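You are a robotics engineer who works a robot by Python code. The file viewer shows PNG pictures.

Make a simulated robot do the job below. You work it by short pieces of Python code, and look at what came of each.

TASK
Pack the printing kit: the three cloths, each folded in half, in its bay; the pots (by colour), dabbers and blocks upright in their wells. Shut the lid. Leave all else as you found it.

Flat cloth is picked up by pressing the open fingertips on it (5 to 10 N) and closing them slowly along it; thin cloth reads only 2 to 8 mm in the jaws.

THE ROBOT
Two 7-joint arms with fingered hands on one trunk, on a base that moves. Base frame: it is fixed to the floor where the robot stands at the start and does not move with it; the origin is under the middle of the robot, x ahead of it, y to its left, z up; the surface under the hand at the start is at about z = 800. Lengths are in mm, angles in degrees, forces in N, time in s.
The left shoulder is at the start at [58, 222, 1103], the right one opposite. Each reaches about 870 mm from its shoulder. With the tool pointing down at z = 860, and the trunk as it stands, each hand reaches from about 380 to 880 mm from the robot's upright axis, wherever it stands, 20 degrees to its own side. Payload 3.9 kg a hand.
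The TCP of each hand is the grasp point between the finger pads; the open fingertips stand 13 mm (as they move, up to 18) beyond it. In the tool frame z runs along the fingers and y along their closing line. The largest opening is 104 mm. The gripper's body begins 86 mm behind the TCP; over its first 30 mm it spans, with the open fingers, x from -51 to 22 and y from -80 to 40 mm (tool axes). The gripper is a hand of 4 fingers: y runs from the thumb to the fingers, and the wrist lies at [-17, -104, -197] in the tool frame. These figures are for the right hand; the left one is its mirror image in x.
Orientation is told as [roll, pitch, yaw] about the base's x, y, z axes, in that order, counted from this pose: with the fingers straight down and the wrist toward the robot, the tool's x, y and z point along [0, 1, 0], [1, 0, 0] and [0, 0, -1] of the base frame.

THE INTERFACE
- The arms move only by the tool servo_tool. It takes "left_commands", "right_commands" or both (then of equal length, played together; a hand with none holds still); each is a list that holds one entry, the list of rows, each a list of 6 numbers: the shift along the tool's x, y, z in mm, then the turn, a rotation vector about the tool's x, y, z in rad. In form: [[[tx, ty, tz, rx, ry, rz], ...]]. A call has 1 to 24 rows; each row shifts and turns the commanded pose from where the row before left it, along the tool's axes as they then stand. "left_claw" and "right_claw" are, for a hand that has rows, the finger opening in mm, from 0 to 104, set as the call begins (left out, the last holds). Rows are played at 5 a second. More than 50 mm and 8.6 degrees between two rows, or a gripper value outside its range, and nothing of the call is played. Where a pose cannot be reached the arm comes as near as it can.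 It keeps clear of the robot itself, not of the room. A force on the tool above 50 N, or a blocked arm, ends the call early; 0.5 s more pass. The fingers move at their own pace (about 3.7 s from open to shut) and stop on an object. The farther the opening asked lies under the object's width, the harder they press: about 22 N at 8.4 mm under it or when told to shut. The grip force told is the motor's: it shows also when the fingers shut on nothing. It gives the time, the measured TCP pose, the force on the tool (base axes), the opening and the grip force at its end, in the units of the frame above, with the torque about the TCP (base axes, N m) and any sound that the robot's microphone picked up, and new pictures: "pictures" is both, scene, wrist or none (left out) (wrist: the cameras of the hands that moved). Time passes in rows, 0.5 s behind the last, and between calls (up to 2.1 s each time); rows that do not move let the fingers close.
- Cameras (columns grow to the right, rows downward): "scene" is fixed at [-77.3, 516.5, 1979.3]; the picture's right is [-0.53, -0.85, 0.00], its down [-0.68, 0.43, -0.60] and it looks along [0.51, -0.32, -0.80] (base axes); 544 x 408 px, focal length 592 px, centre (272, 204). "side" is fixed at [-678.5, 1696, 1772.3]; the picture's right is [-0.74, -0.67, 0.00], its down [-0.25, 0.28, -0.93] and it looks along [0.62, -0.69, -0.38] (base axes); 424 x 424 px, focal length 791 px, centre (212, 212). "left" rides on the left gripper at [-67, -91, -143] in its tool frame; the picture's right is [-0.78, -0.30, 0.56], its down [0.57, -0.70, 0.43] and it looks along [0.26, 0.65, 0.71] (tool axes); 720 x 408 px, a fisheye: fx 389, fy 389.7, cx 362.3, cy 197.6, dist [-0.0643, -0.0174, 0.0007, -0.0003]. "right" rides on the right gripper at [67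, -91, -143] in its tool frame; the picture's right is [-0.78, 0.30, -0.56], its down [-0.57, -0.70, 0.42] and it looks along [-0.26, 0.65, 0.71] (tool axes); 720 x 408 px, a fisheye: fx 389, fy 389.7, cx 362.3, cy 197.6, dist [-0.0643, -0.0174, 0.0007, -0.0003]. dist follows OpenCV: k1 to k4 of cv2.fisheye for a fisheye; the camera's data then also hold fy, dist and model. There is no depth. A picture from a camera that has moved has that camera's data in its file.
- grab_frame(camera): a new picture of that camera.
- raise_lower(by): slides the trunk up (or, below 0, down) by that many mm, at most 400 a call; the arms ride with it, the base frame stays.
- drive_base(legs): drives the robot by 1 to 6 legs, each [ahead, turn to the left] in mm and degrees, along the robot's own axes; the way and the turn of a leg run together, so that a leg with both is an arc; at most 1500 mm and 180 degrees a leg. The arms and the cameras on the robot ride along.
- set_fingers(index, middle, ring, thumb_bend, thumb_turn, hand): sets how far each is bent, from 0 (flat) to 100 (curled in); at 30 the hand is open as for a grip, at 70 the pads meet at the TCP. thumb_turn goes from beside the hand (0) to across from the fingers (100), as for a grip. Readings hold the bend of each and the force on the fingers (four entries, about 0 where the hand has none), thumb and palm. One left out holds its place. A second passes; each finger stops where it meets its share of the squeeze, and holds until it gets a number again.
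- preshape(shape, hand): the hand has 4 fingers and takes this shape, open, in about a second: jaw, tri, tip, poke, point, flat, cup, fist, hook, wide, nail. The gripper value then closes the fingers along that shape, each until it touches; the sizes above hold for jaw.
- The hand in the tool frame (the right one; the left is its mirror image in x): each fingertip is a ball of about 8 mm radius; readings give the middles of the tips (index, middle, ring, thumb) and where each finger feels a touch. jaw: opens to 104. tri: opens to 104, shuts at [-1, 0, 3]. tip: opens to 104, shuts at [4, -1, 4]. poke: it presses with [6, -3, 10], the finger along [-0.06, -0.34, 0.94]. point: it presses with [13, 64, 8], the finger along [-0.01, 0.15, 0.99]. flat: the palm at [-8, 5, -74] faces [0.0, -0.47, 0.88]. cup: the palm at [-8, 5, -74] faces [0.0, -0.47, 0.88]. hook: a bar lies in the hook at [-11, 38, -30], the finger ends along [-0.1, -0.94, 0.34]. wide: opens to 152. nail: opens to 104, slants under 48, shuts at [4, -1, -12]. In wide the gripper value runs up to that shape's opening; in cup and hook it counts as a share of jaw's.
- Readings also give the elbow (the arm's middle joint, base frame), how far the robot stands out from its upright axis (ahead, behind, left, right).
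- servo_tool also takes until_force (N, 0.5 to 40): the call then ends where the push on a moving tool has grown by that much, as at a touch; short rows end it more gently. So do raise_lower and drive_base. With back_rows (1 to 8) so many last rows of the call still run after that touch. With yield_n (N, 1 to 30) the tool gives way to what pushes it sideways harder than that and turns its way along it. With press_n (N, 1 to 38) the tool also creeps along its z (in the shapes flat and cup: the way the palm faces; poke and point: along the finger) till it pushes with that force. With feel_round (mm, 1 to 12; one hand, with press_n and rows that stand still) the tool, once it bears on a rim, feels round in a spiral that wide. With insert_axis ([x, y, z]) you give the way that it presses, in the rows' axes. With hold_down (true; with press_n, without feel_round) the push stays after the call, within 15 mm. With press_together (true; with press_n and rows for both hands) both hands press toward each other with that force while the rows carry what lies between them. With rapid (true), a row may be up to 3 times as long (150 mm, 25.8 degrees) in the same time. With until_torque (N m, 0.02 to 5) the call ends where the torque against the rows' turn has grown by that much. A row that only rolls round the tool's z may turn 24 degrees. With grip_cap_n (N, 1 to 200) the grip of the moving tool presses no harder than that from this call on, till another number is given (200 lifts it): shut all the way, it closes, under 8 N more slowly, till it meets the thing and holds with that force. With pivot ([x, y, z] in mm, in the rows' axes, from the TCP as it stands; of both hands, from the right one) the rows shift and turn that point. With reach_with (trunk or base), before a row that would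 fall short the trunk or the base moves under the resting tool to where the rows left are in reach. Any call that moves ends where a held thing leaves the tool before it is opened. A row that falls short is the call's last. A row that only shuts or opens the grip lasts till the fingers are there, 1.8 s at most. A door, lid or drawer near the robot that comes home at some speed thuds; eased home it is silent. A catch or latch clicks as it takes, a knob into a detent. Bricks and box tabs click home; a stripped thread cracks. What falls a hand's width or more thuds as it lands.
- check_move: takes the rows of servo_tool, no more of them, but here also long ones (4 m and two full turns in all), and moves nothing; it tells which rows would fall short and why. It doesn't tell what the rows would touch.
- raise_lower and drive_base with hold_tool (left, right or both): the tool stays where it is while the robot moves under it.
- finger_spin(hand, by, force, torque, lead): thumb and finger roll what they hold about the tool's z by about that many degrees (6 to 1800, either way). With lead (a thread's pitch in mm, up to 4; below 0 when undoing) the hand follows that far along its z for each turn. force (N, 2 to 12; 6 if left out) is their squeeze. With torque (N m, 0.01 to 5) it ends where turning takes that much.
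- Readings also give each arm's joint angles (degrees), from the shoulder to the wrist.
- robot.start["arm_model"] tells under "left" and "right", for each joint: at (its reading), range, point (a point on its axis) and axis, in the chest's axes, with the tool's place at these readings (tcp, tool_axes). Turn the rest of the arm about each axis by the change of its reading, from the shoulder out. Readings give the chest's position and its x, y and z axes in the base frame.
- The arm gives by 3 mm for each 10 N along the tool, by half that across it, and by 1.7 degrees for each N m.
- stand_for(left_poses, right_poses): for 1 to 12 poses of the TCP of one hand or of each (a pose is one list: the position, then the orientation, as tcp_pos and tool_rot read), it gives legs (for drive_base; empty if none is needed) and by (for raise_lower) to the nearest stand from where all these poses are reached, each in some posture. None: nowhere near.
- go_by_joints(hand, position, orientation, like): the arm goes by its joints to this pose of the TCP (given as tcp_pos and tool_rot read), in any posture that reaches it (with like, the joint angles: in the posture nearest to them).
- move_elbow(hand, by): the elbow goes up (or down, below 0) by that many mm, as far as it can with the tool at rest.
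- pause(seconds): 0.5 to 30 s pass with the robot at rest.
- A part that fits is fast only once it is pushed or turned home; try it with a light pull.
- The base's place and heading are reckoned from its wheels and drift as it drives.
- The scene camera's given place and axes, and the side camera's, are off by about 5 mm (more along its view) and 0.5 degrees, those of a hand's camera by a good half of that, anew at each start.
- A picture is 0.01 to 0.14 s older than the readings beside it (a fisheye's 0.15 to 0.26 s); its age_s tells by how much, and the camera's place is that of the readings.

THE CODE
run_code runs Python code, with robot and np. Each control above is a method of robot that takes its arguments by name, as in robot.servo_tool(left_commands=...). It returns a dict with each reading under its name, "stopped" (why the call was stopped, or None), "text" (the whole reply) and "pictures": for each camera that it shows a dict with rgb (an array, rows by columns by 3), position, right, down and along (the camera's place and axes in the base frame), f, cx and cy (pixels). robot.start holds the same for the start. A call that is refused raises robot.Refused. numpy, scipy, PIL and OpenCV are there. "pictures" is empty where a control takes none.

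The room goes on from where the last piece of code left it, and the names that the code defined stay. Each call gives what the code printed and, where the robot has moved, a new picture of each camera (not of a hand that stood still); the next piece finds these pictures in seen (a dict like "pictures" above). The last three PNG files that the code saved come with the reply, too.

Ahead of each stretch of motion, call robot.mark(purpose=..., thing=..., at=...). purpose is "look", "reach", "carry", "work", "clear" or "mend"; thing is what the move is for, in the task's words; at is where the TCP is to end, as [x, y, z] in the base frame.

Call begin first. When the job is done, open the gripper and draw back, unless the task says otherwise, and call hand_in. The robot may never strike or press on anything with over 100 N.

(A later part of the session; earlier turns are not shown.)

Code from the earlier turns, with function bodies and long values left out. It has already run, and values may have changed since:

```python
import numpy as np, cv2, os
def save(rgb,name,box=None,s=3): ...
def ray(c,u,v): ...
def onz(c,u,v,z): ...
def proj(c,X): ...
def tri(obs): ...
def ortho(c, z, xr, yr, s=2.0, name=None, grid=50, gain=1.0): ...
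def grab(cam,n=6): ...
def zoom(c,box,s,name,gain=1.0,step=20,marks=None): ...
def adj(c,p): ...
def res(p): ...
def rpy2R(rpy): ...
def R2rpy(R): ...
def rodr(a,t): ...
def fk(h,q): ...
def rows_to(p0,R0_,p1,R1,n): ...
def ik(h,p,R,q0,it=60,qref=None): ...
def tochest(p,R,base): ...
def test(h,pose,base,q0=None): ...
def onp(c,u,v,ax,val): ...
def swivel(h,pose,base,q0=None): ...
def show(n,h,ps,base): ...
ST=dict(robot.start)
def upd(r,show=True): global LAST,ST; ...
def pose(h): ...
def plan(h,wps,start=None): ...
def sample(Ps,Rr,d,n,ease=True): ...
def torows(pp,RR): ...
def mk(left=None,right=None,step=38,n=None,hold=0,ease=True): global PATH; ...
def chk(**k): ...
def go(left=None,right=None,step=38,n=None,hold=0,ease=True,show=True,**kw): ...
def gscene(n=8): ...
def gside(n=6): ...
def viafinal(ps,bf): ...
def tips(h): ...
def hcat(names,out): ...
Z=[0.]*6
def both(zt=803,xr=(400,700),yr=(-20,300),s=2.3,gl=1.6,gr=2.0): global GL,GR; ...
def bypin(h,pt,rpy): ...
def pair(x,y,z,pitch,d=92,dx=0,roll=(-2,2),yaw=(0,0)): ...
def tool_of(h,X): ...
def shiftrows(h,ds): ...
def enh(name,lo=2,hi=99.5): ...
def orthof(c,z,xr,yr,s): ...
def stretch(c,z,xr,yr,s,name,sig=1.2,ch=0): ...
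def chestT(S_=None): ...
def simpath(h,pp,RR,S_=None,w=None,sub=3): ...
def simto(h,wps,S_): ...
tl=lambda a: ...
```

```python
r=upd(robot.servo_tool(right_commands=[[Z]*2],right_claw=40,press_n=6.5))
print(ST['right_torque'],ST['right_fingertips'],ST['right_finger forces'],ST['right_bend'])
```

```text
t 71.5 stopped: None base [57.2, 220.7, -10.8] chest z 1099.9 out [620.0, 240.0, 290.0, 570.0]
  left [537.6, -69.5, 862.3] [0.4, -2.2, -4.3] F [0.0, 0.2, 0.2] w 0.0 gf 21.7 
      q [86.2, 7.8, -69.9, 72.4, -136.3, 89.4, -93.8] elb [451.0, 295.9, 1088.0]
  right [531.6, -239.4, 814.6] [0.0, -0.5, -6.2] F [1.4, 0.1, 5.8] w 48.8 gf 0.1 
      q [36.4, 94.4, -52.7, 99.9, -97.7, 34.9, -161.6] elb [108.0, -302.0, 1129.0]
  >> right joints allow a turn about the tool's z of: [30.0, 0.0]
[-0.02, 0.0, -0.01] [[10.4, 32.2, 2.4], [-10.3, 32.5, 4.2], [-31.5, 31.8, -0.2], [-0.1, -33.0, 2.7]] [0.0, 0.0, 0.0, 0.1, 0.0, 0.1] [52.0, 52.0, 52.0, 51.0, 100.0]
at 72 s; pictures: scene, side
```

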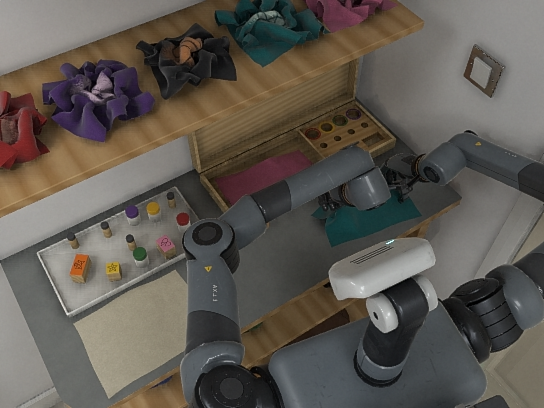

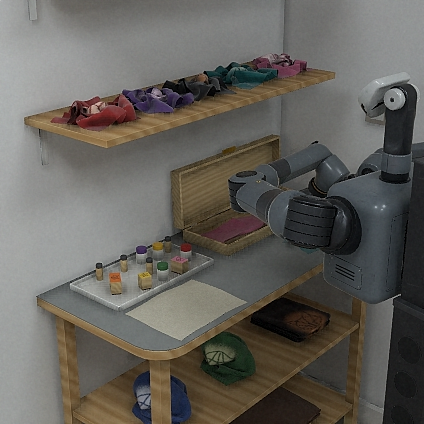

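```python
r=upd(robot.servo_tool(right_commands=[[[0,0,-3.5,0,0,0],[0,0,-3.5,0,0,0],Z]],right_claw=54,grip_cap_n=200))
print(ST['right_torque'],ST['right_fingertips'],ST['right_finger forces'],ST['right_bend'])
```

```text
t 72.8 stopped: None base [57.2, 220.7, -10.8] chest z 1099.7 out [620.0, 240.0, 290.0, 570.0]
  left [537.8, -70.1, 862.0] [0.4, -2.2, -4.3] F [0.1, 0.1, 0.0] w 0.0 gf 22.2 
      q [86.2, 7.8, -69.9, 72.4, -136.3, 89.4, -93.8] elb [451.0, 295.0, 1088.0]
  right [530.0, -240.9, 818.4] [0.1, -0.4, -6.2] F [-0.4, -0.3, -0.2] w 52.6 gf 0.0 
      q [36.4, 95.1, -52.5, 100.2, -96.9, 35.2, -162.1] elb [106.0, -302.0, 1132.0]
  >> right joints allow a turn about the tool's z of: [30.0, 0.0]
[0.04, -0.07, 0.0] [[9.4, 33.7, 4.3], [-10.5, 34.1, 4.0], [-31.0, 33.5, -0.6], [-0.1, -34.9, 2.7]] [0.1, 0.0, 0.0, 0.0, 0.0, 0.0] [50.0, 49.0, 50.0, 50.0, 100.0]
at 73 s; pictures: scene, right, side
```

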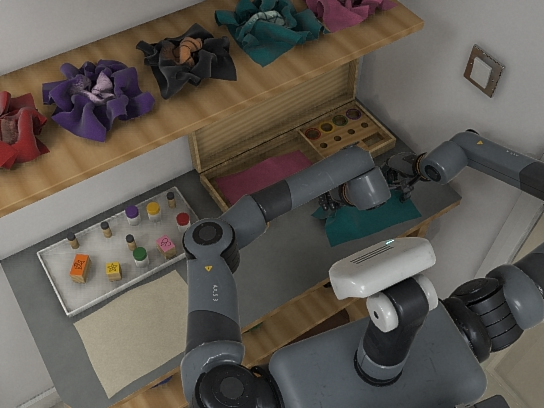

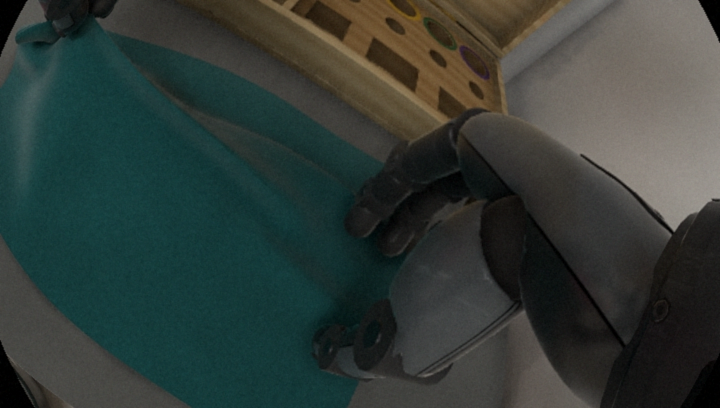

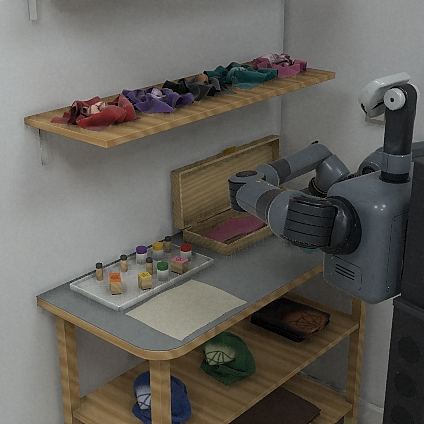

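```python
r=upd(robot.servo_tool(right_commands=[[[0,1,0,0,0,0],Z,Z]],right_claw=44),False)
print(ST['right_grip_width'],ST['right_fingertips'])
if ST['right_grip_width']<47:
    r=upd(robot.servo_tool(right_commands=[[Z]*7],press_n=7),False)
    print(ST['right_tcp_pos'],ST['right_torque'],ST['right_wrist_force'])
    r=upd(robot.servo_tool(right_commands=[[Z]*8],right_claw=0,press_n=7))
    print(ST['right_torque'],ST['right_fingertips'],ST['right_finger forces'],ST['right_bend'])
    both(zt=803,xr=(400,700),yr=(-320,0),s=2.3,gl=2,gr=2.6)
```

```text
43.6 [[8.1, 28.9, 3.6], [-11.0, 29.3, 4.4], [-31.5, 30.4, -0.2], [0.2, -30.3, 2.7]]
[531.6, -240.3, 815.2] [0.03, 0.1, -0.02] [-1.3, -0.4, 8.2]
t 79.5 stopped: None base [57.2, 220.7, -10.8] chest z 1099.9 out [590.0, 240.0, 290.0, 570.0]
  left [537.1, -69.6, 862.4] [0.4, -2.2, -4.3] F [0.1, -0.6, -0.1] w 0.0 gf 22.2 
      q [86.2, 7.8, -69.9, 72.4, -136.3, 89.4, -93.8] elb [451.1, 295.0, 1088.0]
  right [531.8, -240.1, 813.6] [0.1, -0.6, -6.2] F [-1.1, 0.6, 7.2] w 0.0 gf 21.8 
      q [36.2, 94.2, -52.6, 99.6, -97.6, 34.8, -161.8] elb [109.0, -302.0, 1128.0]
  >> right joints allow a turn about the tool's z of: [30.0, 0.0]
[0.02, 0.0, -0.04] [[6.7, 3.1, 3.8], [-10.8, -2.1, 3.5], [-29.2, 0.9, 0.7], [1.2, -10.4, 0.6]] [0.1, 0.0, 0.0, 0.0, 0.0, 0.1] [72.0, 72.0, 72.0, 66.0, 100.0]
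at 80 s; pictures: scene, right, side, a.png, b.png, c.png
```

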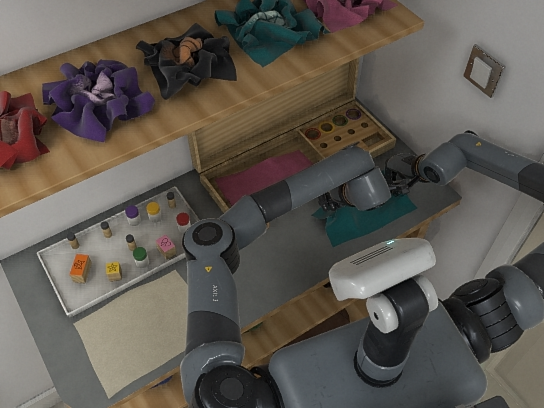

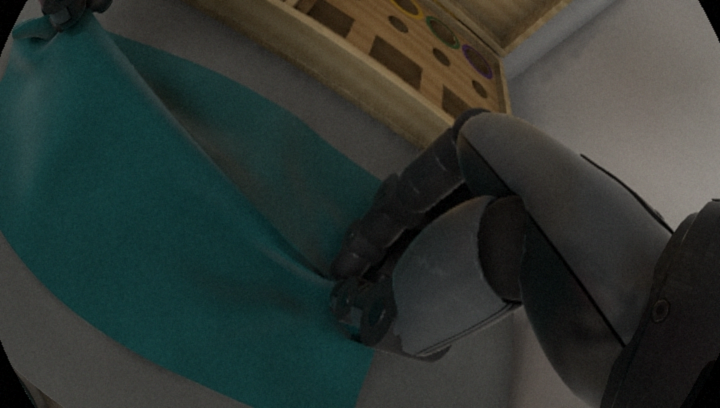

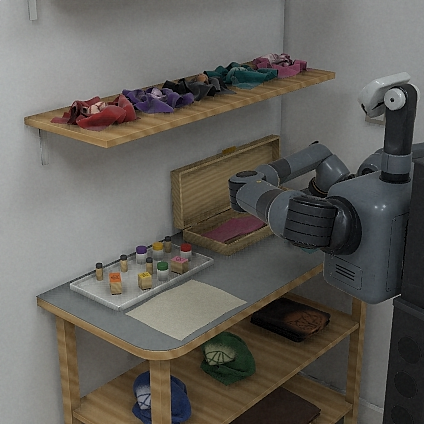

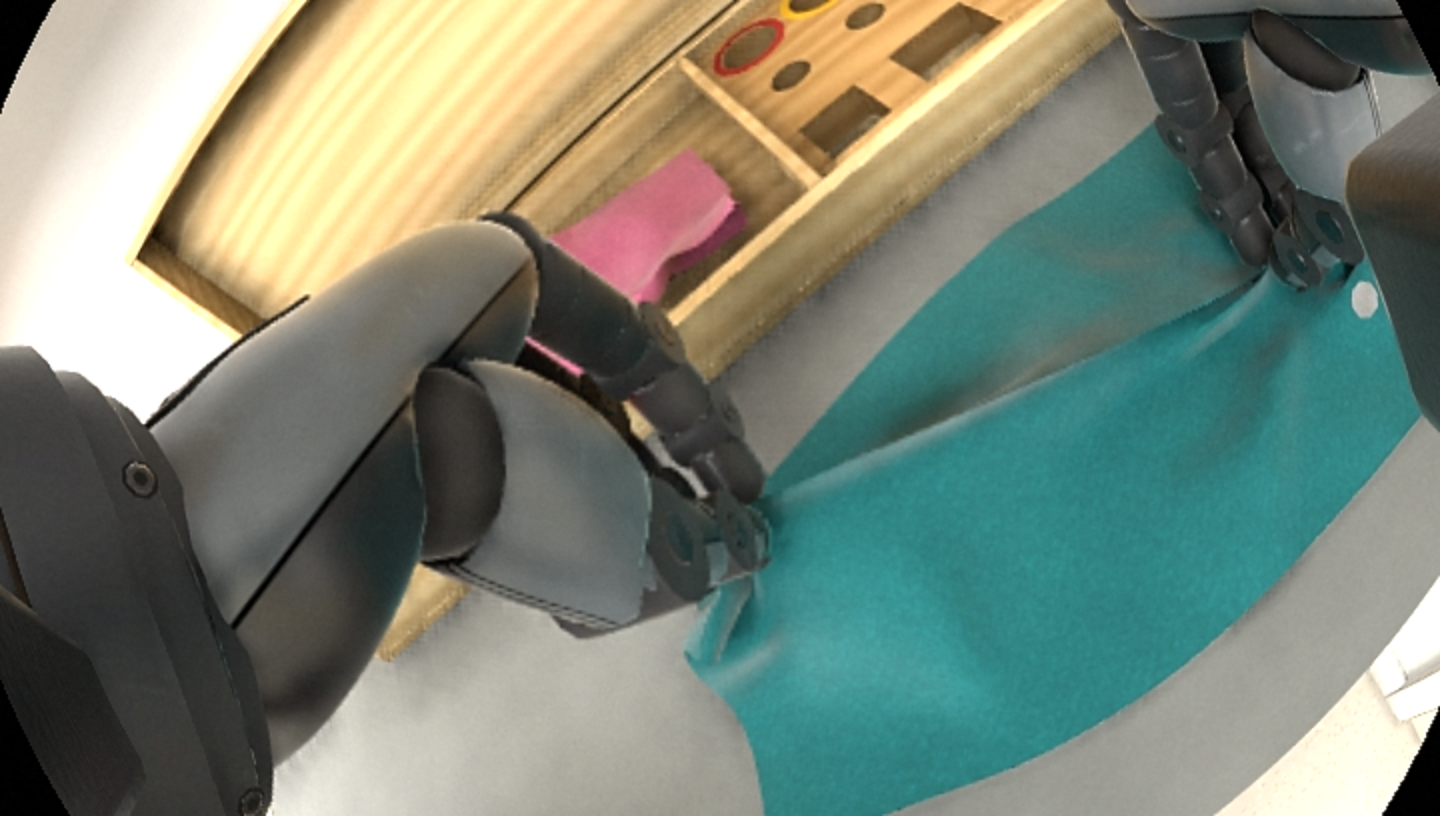

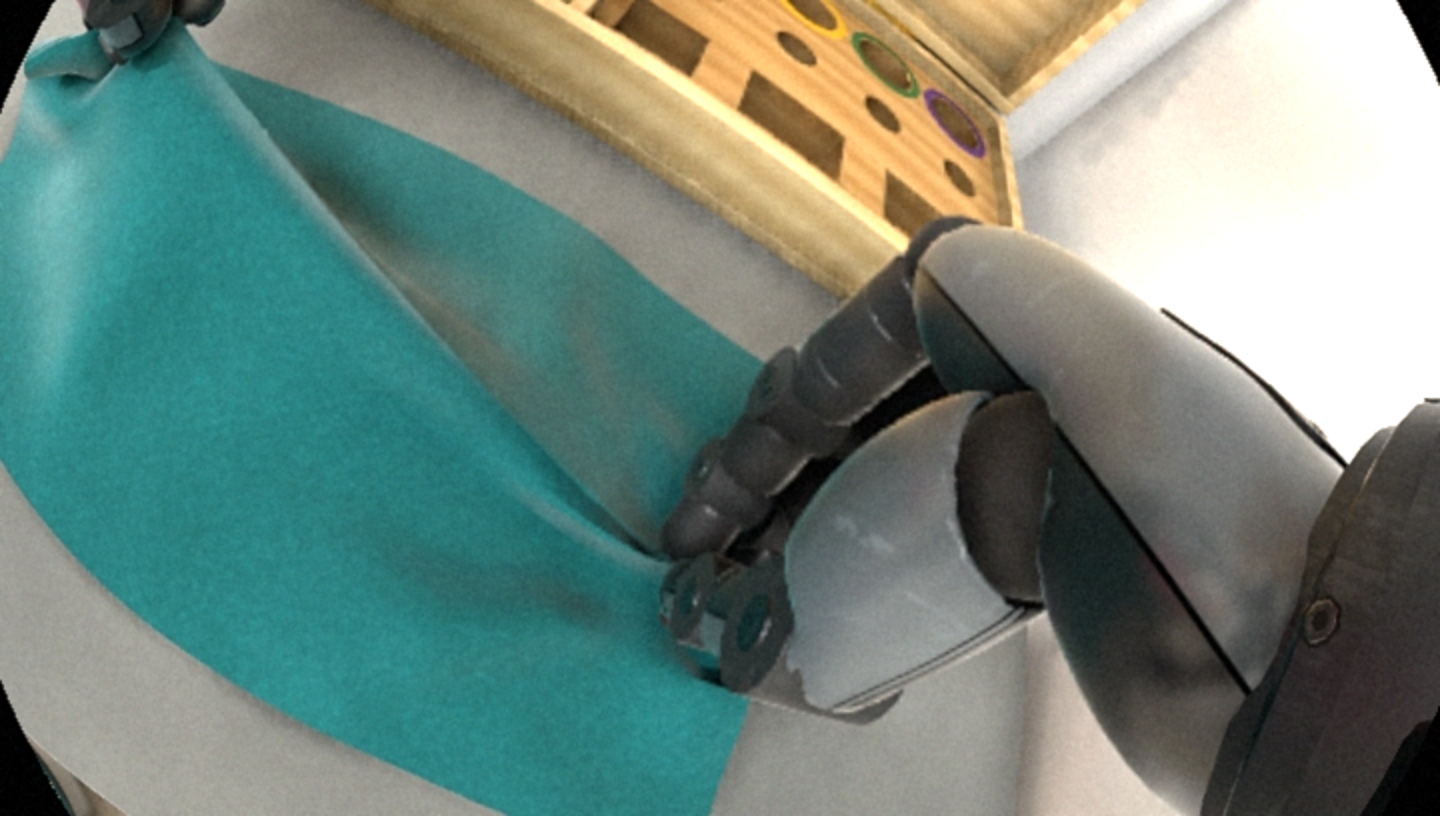

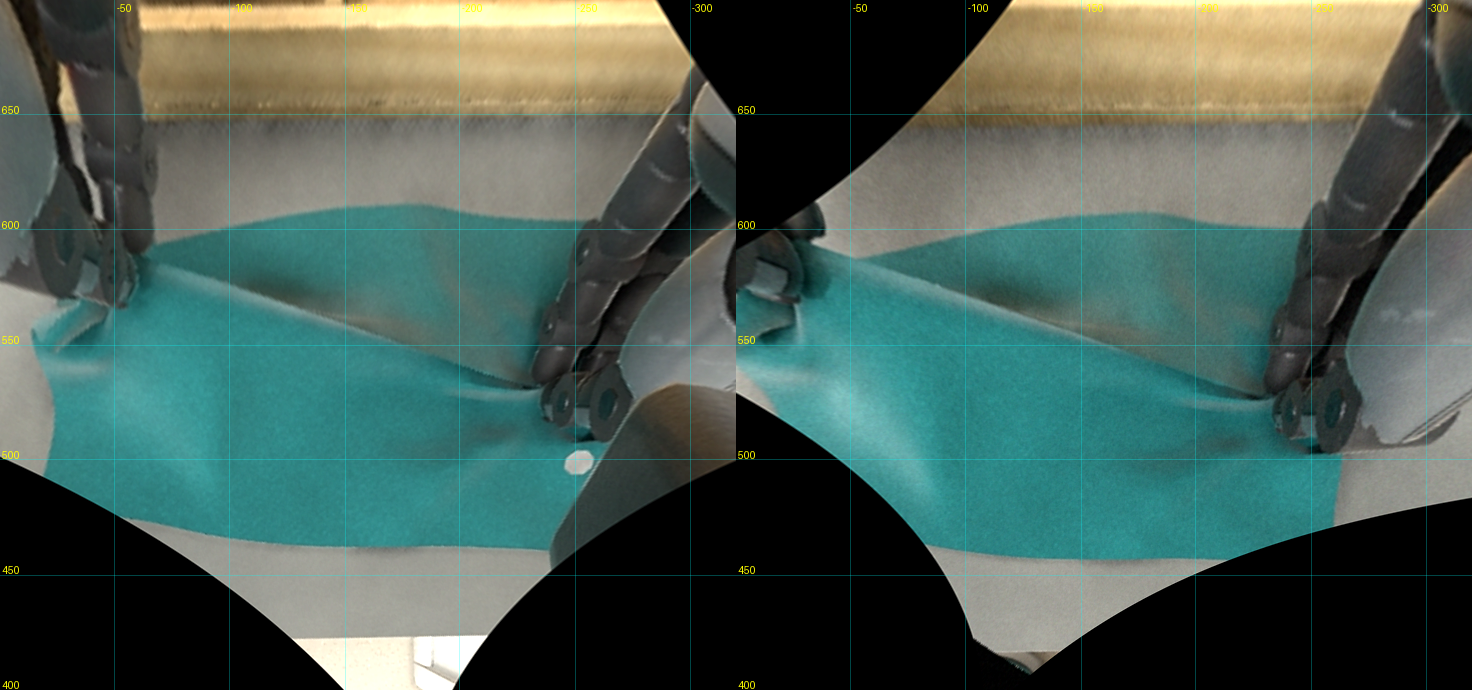

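```python
robot.mark(purpose='carry',thing='teal cloth',at=[685,9,835])
k=dict(left=[[537,-69,864,-1.5,-2,-4.3],[538,-62,872,-3,-3,-4]],right=[[532,-240.5,840,.1,-.6,-6.2],[540,-237,870,0.5,-3,-6.5]],step=7)
if chk(**k):
    r=go(**k); print(ST['left_fingertips'],ST['right_fingertips']); both(zt=803,xr=(400,700),yr=(-320,0),s=2.3,gl=2,gr=2.6)
```

```text
check: ['every row is in reach']
t 81.8 stopped: None base [57.2, 220.7, -10.8] chest z 1099.9 out [600.0, 240.0, 290.0, 570.0]
  left [538.0, -62.2, 872.2] [-3.2, -3.4, -3.8] F [0.0, 0.0, -0.1] w 0.0 gf 22.6 
      q [85.5, 11.8, -69.6, 78.5, -136.9, 88.7, -90.2] elb [459.0, 313.9, 1090.0]
  right [539.7, -237.4, 865.9] [0.5, -2.4, -6.2] F [-0.2, -0.1, -0.2] w 0.0 gf 21.9 
      q [38.4, 98.0, -49.4, 101.8, -93.1, 37.5, -162.9] elb [100.1, -300.0, 1148.1]
  >> left joints allow a turn about the tool's z of: [70.0, -50.0] | right joints allow a turn about the tool's z of: [340.0, 0.0]
[[-8.1, 13.9, 2.2], [11.7, 1.3, 4.6], [30.1, 4.8, -0.2], [-1.8, 0.1, 1.4]] [[6.7, 3.1, 3.8], [-10.8, -2.1, 3.5], [-29.2, 0.9, 0.7], [0.8, -9.6, 1.0]]
at 82 s; pictures: scene, right, left, side, a.png, b.png, c.png
```

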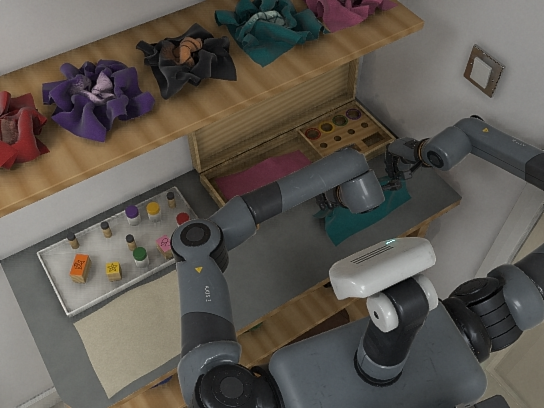

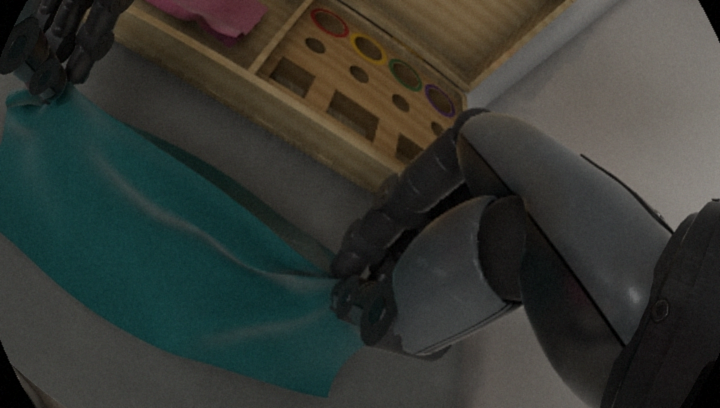

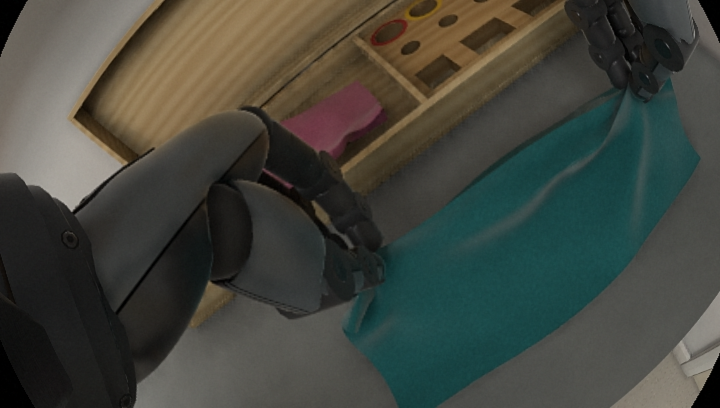

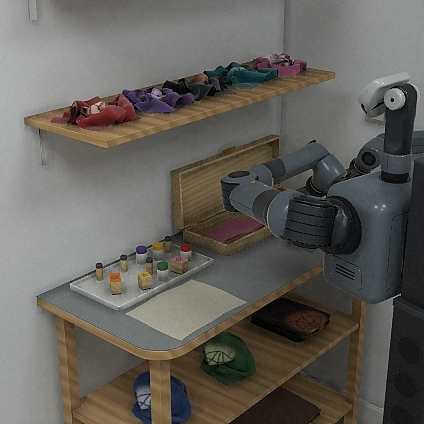

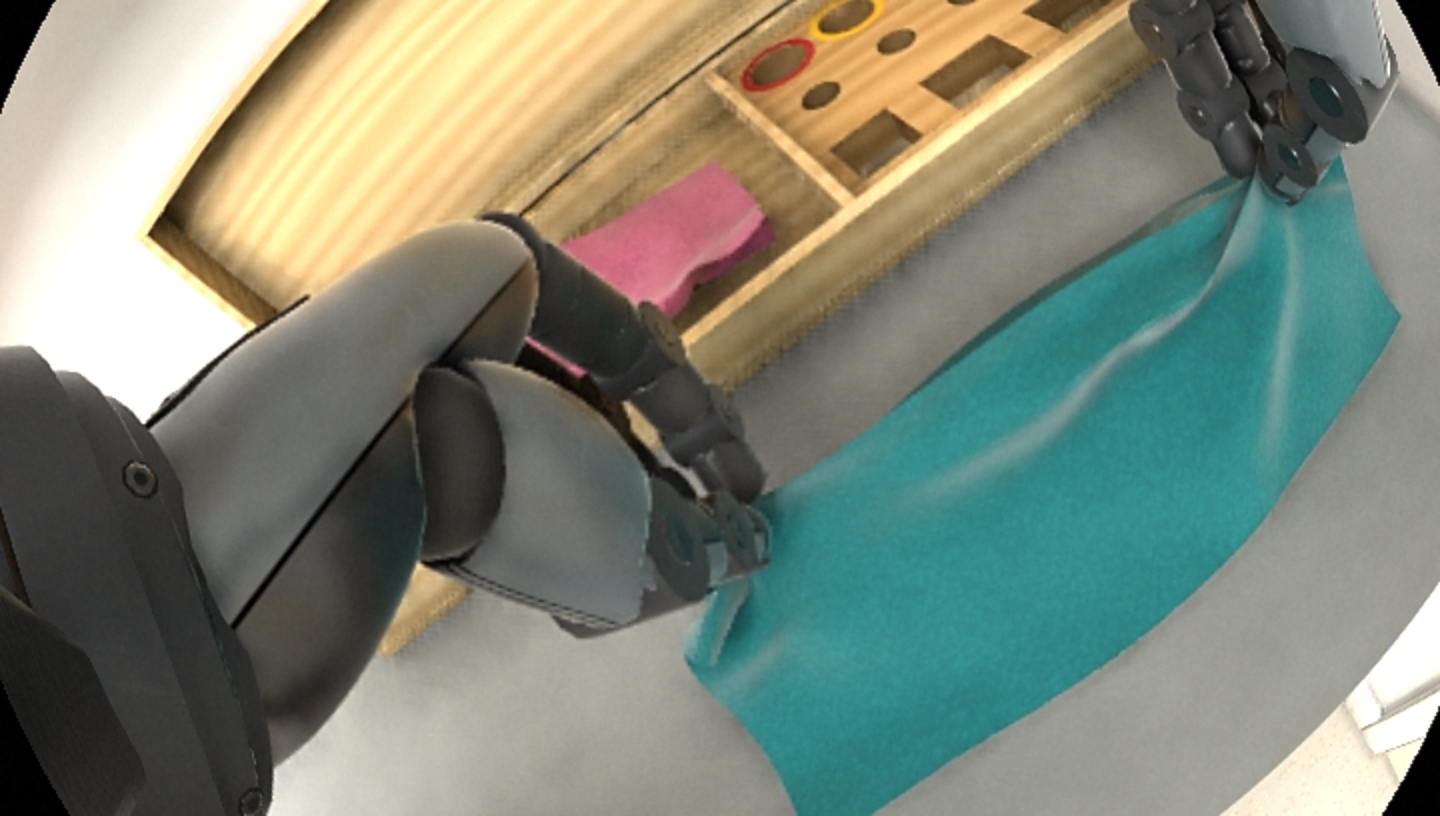

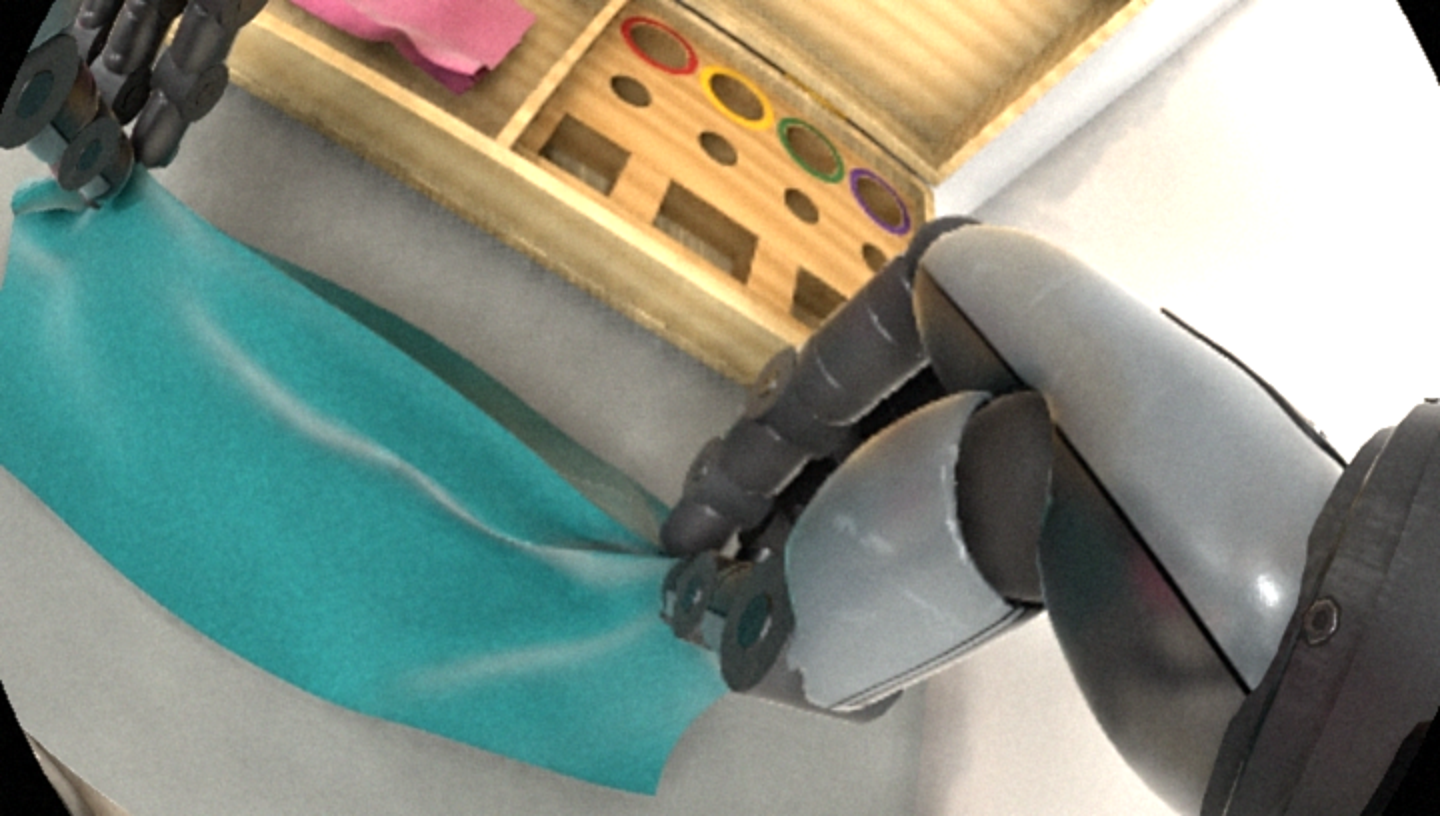

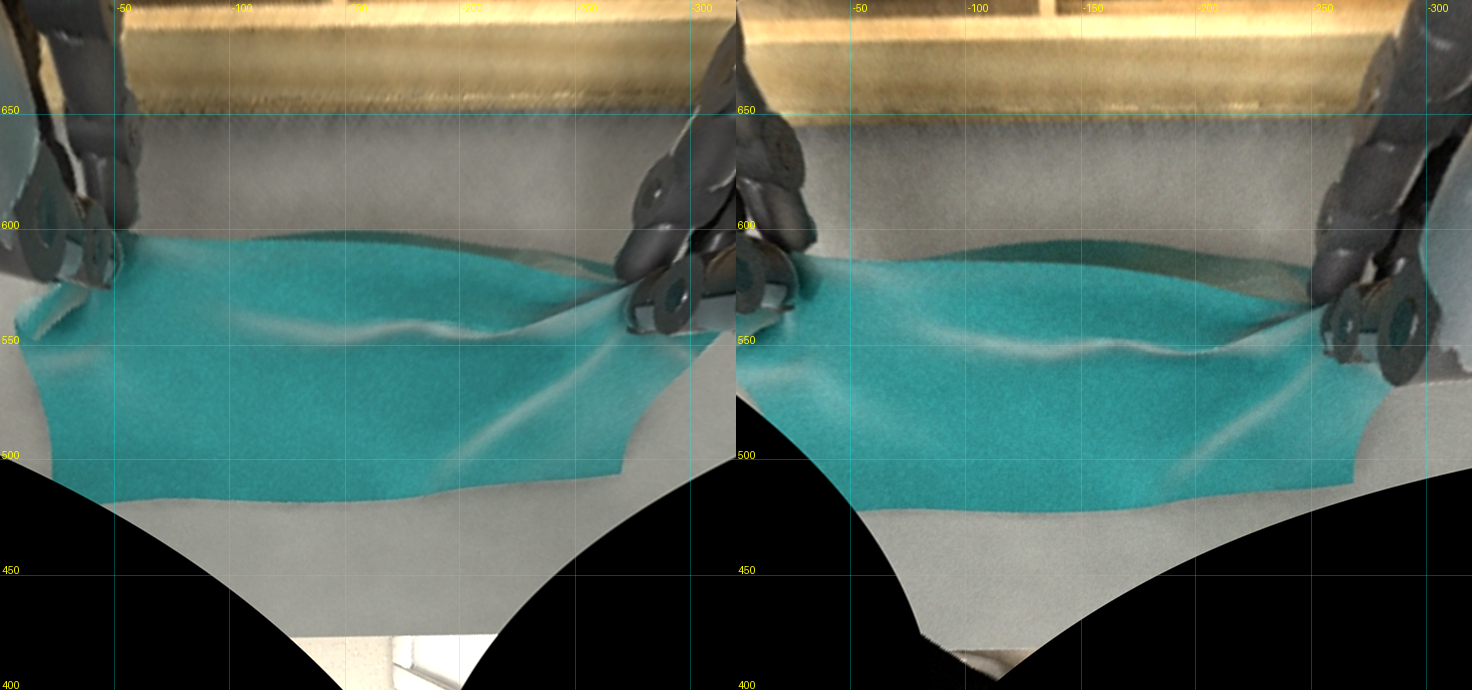

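```python
PIN={'left':np.array([4,2,4.]),'right':np.array([-3,-5,4.])}
for h in PIN:
    p_,R=pose(h); print(h,p_+R@PIN[h])
kw=dict(d=91,roll=(-3,1))
W=[pair(550,-130,915,-9,yaw=(-4,-6),dx=2,**kw),pair(590,-70,945,-19,yaw=(-2,-4),**kw),pair(670,-10,948,-25,yaw=(0,-1),**kw),pair(745,1,944,-24,dx=-1,**kw),pair(777,1,933,-22,dx=-1.5,**kw)]
k=dict(left=[w[0] for w in W],right=[w[1] for w in W],step=22)
if chk(**k):
    o=simpath('right',*PATH['right']); print('elbow miny',min(x[3][3][1] for x in o),'wend',min(x[4][1] for x in o))
    r=go(**k); both(zt=815,xr=(600,850),yr=(-190,190),s=2.0,gl=1.8,gr=2.3)
```

```text
left [540.5 -58.6 868.1]
right [ 534.6 -239.8  861.7]
check: ['every row is in reach']
elbow miny -300.0140042508923 wend -302.30121767553624
t 85.7 stopped: None base [57.2, 220.7, -10.8] chest z 1102.2 out [800.0, 240.0, 360.0, 470.0]
  left [773.6, 88.0, 935.5] [-3.0, -21.9, 0.1] F [0.1, -0.7, -0.1] w 0.0 gf 22.0 
      q [85.1, 36.6, -72.1, 76.8, -145.1, 69.1, -100.5] elb [479.0, 433.0, 1126.8]
  right [781.7, -87.2, 939.7] [0.9, -22.2, -0.1] F [-0.4, 0.9, -0.2] w 0.0 gf 22.7 
      q [63.3, 54.8, -50.2, 73.1, -122.8, 40.1, -154.3] elb [290.9, -230.1, 1072.0]
  >> left joints allow a turn about the tool's z of: [50.0, -80.0] | right joints allow a turn about the tool's z of: [110.0, -10.0]
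at 86 s; pictures: scene, right, left, side, a.png, b.png, c.png
```

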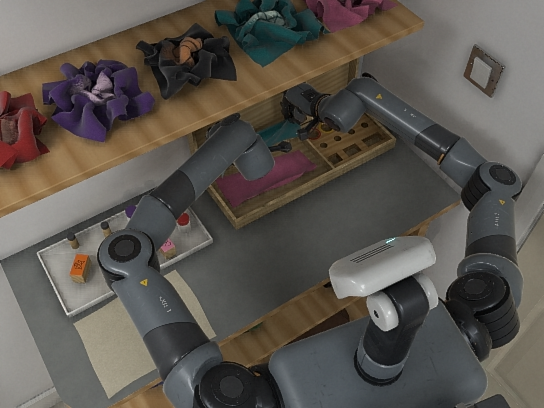

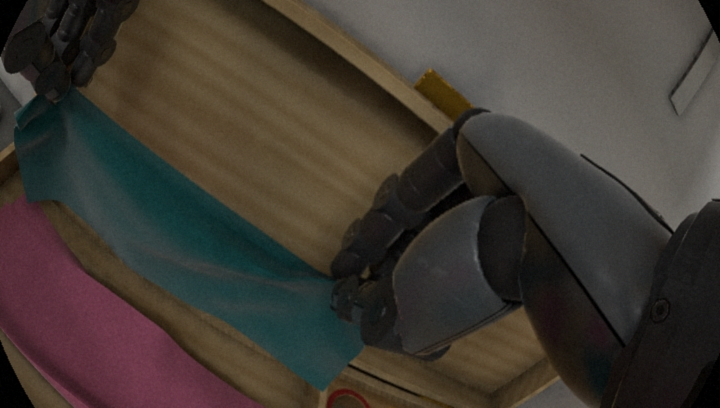

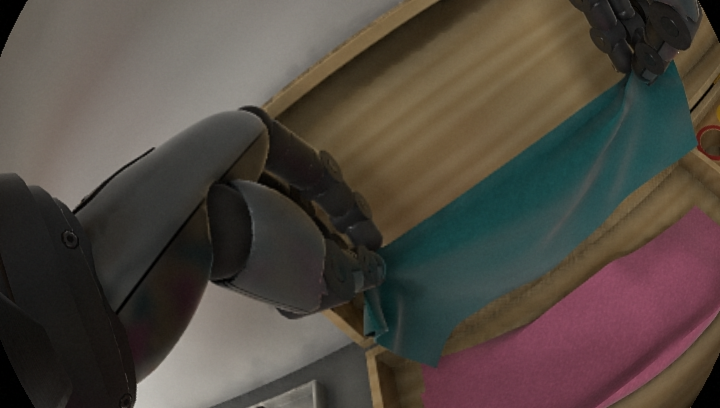

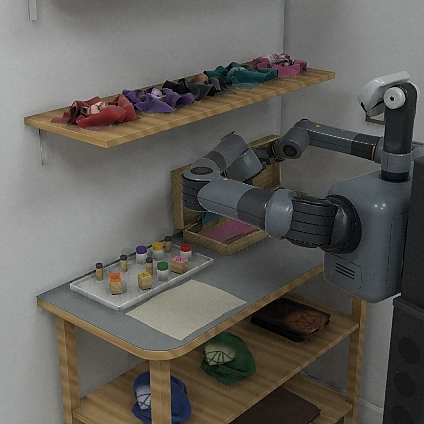

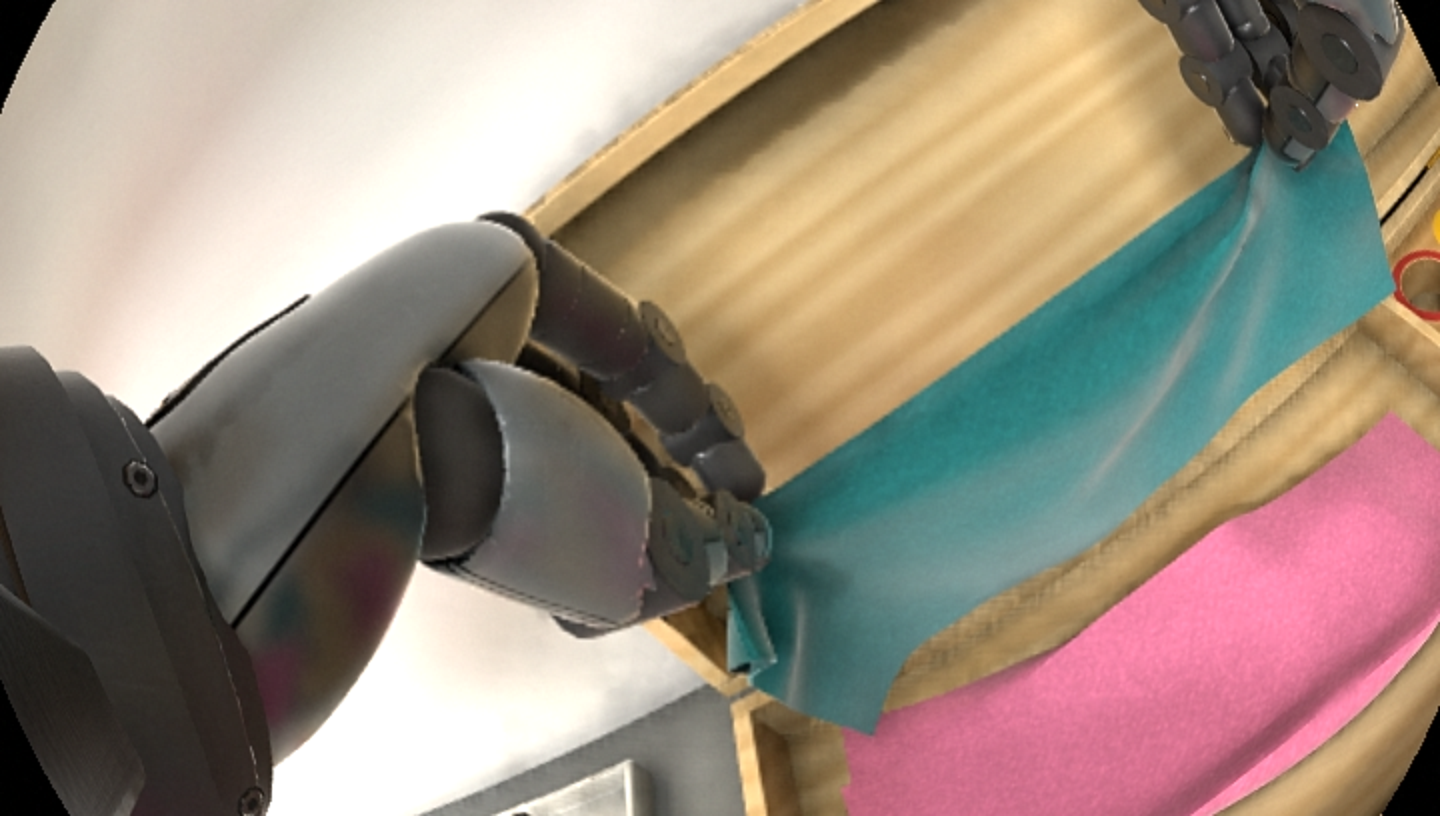

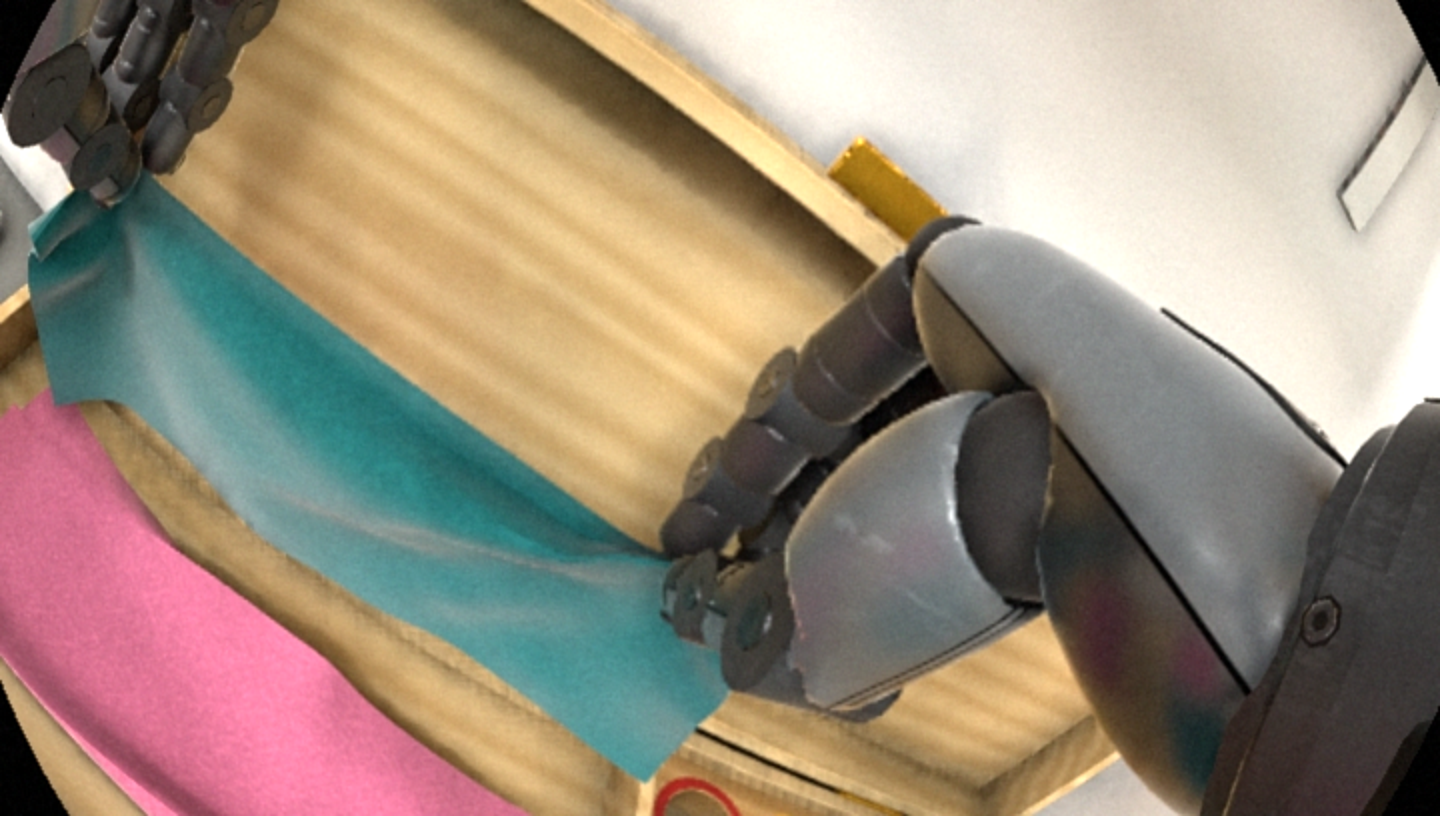

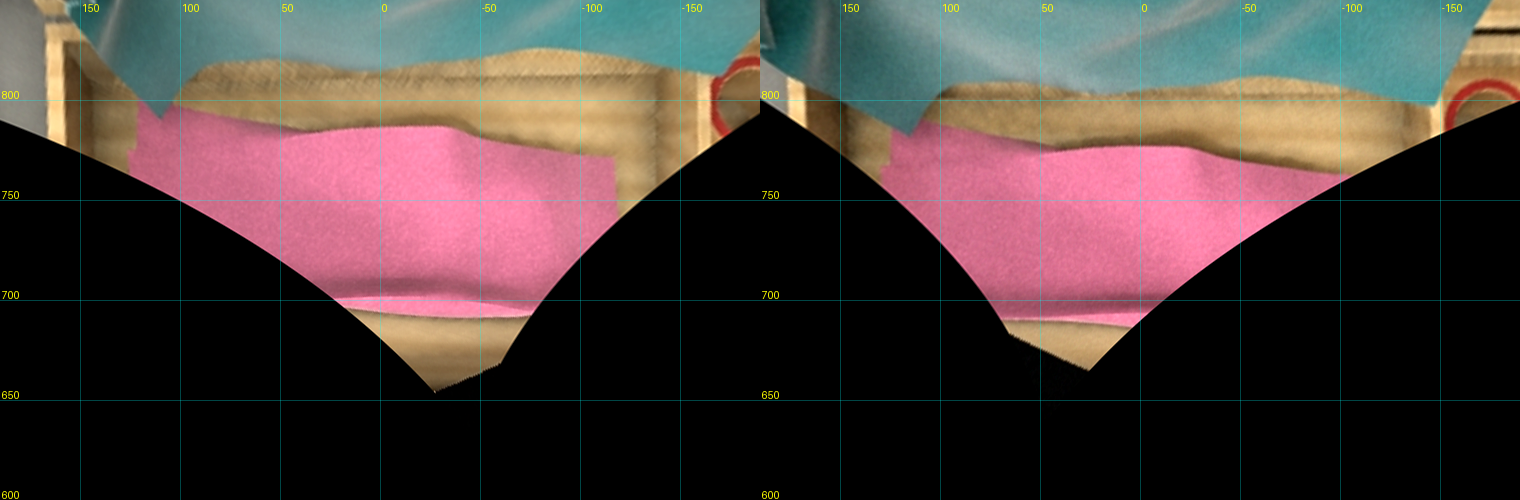

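```python
print(tri([(GL,873/2,736/2),(GR,56/2,405/2)]),tri([(GL,1396/2,293/2),(GR,647/2,781/2)]),tri([(GL,912/2,652/2),(GR,112/2,400/2)]))
GL7,GR7,ST7=GL,GR,dict(ST)
SDc=gside(12);SCc=gscene(8);zoom(SDc,(170,170,280,260),9,'a.png',1.7,10);zoom(SCc,(195,90,345,220),8,'b.png',1.7,10)
```

```text
(array([766.3,  97.7, 844.6]), [2.1502833414331555, 2.1502833414332767]) (array([ 758.6, -113.9,  875.9]), [2.43972051344727, 2.439720513446939]) (array([768.6,  70.9, 869.1]), [2.7580105611804244, 2.7580105611807064])
at 86 s; pictures: a.png, b.png
```

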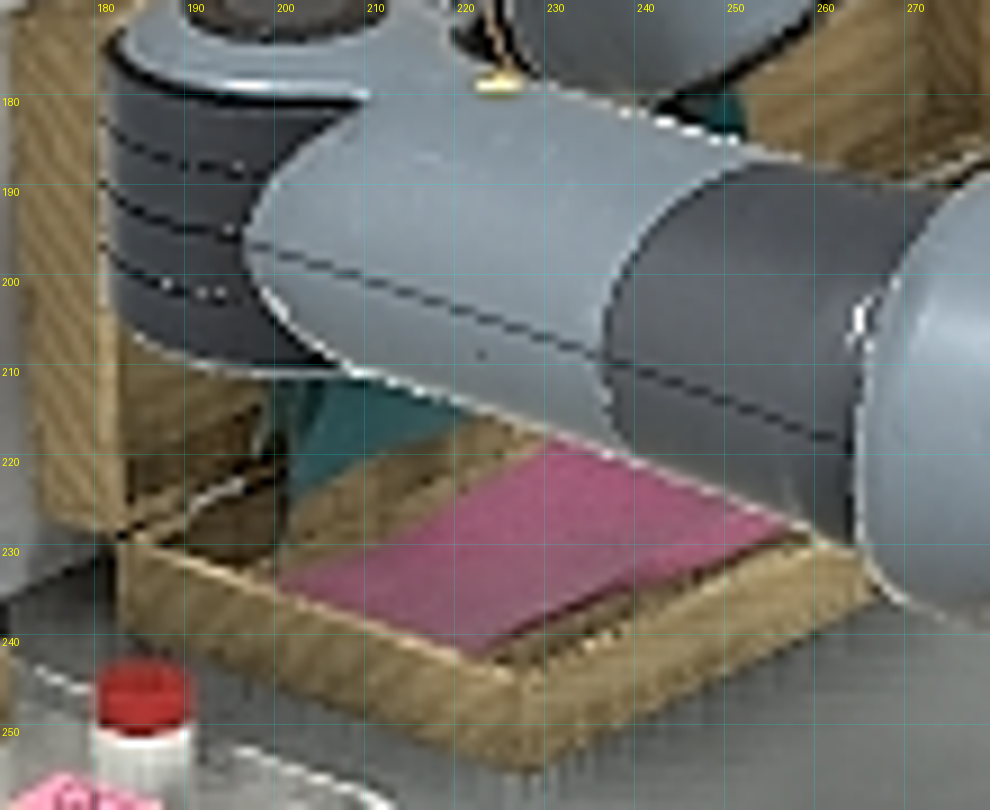

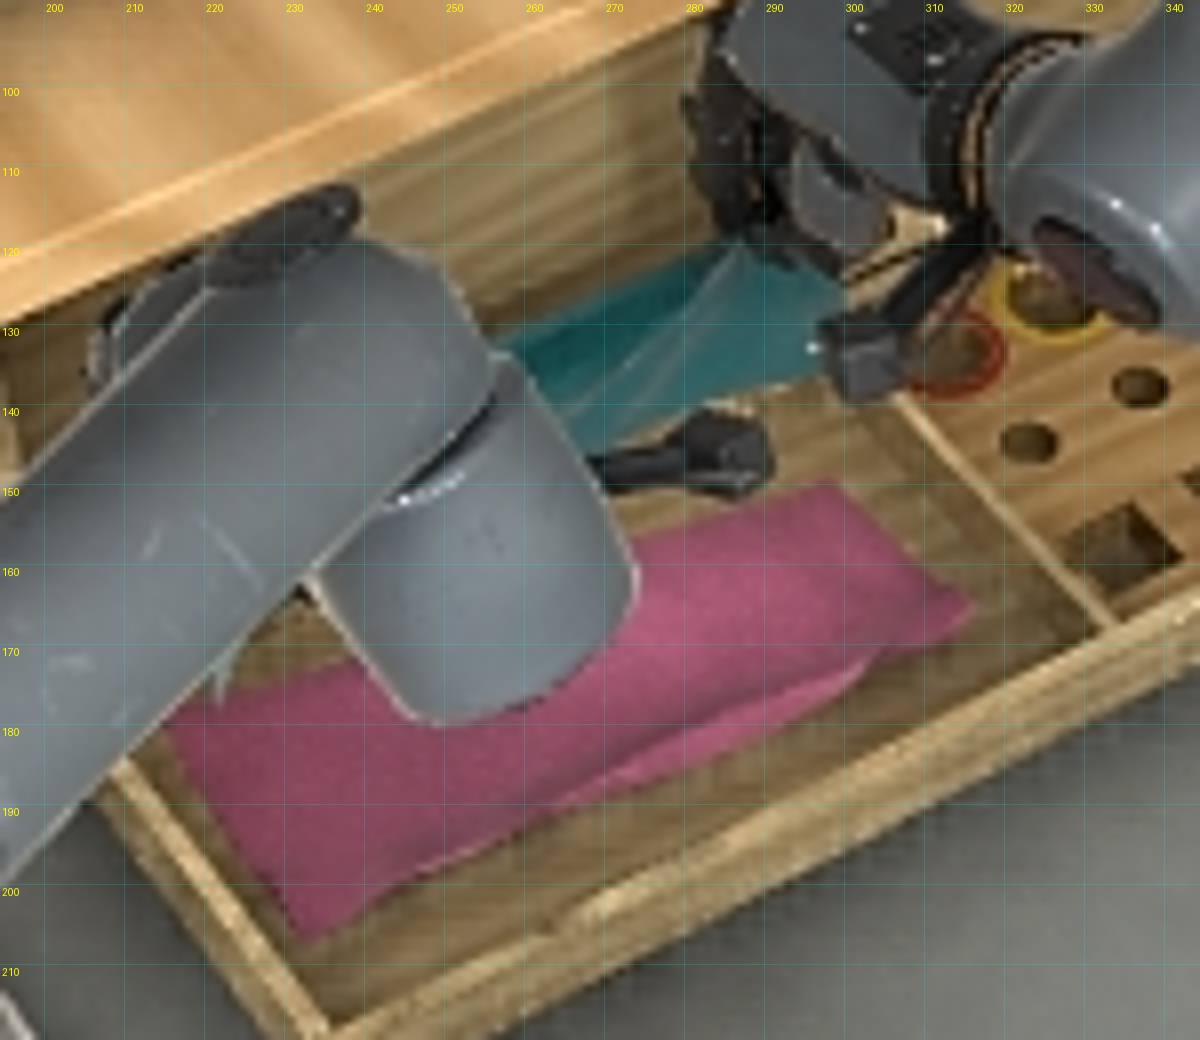

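```python
robot.mark(purpose='work',thing='teal cloth',at=[688,1,840])
W=[pair(775,1,914,-21,dx=-1.5,**kw),pair(760,1,896,-19,dx=-1.5,**kw),pair(735,1,872,-16,dx=-1.5,**kw),pair(708,1,851,-13,dx=-1.5,**kw),pair(688,1,839,-11,dx=-1.5,**kw)]
k=dict(left=[w[0] for w in W],right=[w[1] for w in W],step=10)
if chk(**k):
    r=go(**k); both(zt=822,xr=(600,850),yr=(-190,190),s=2.0,gl=1.9,gr=2.4)
```

```text
check: ['every row is in reach']
t 89.5 stopped: None base [57.2, 220.7, -10.8] chest z 1100.2 out [720.0, 240.0, 360.0, 510.0]
  left [682.9, 87.7, 842.1] [-2.9, -10.9, -0.1] F [0.6, -0.4, 0.3] w 0.0 gf 22.4 
      q [78.4, 36.8, -74.4, 87.4, -142.1, 74.5, -93.9] elb [476.9, 443.9, 1090.0]
  right [694.2, -87.8, 843.9] [1.0, -10.9, -0.2] F [-0.3, 0.4, -0.2] w 0.0 gf 21.3 
      q [54.7, 62.3, -53.5, 86.4, -122.3, 44.3, -148.4] elb [248.0, -258.0, 1056.0]
  >> left joints allow a turn about the tool's z of: [50.0, -100.0] | right joints allow a turn about the tool's z of: [150.0, -10.0]
at 90 s; pictures: scene, right, left, side, a.png, b.png, c.png
```

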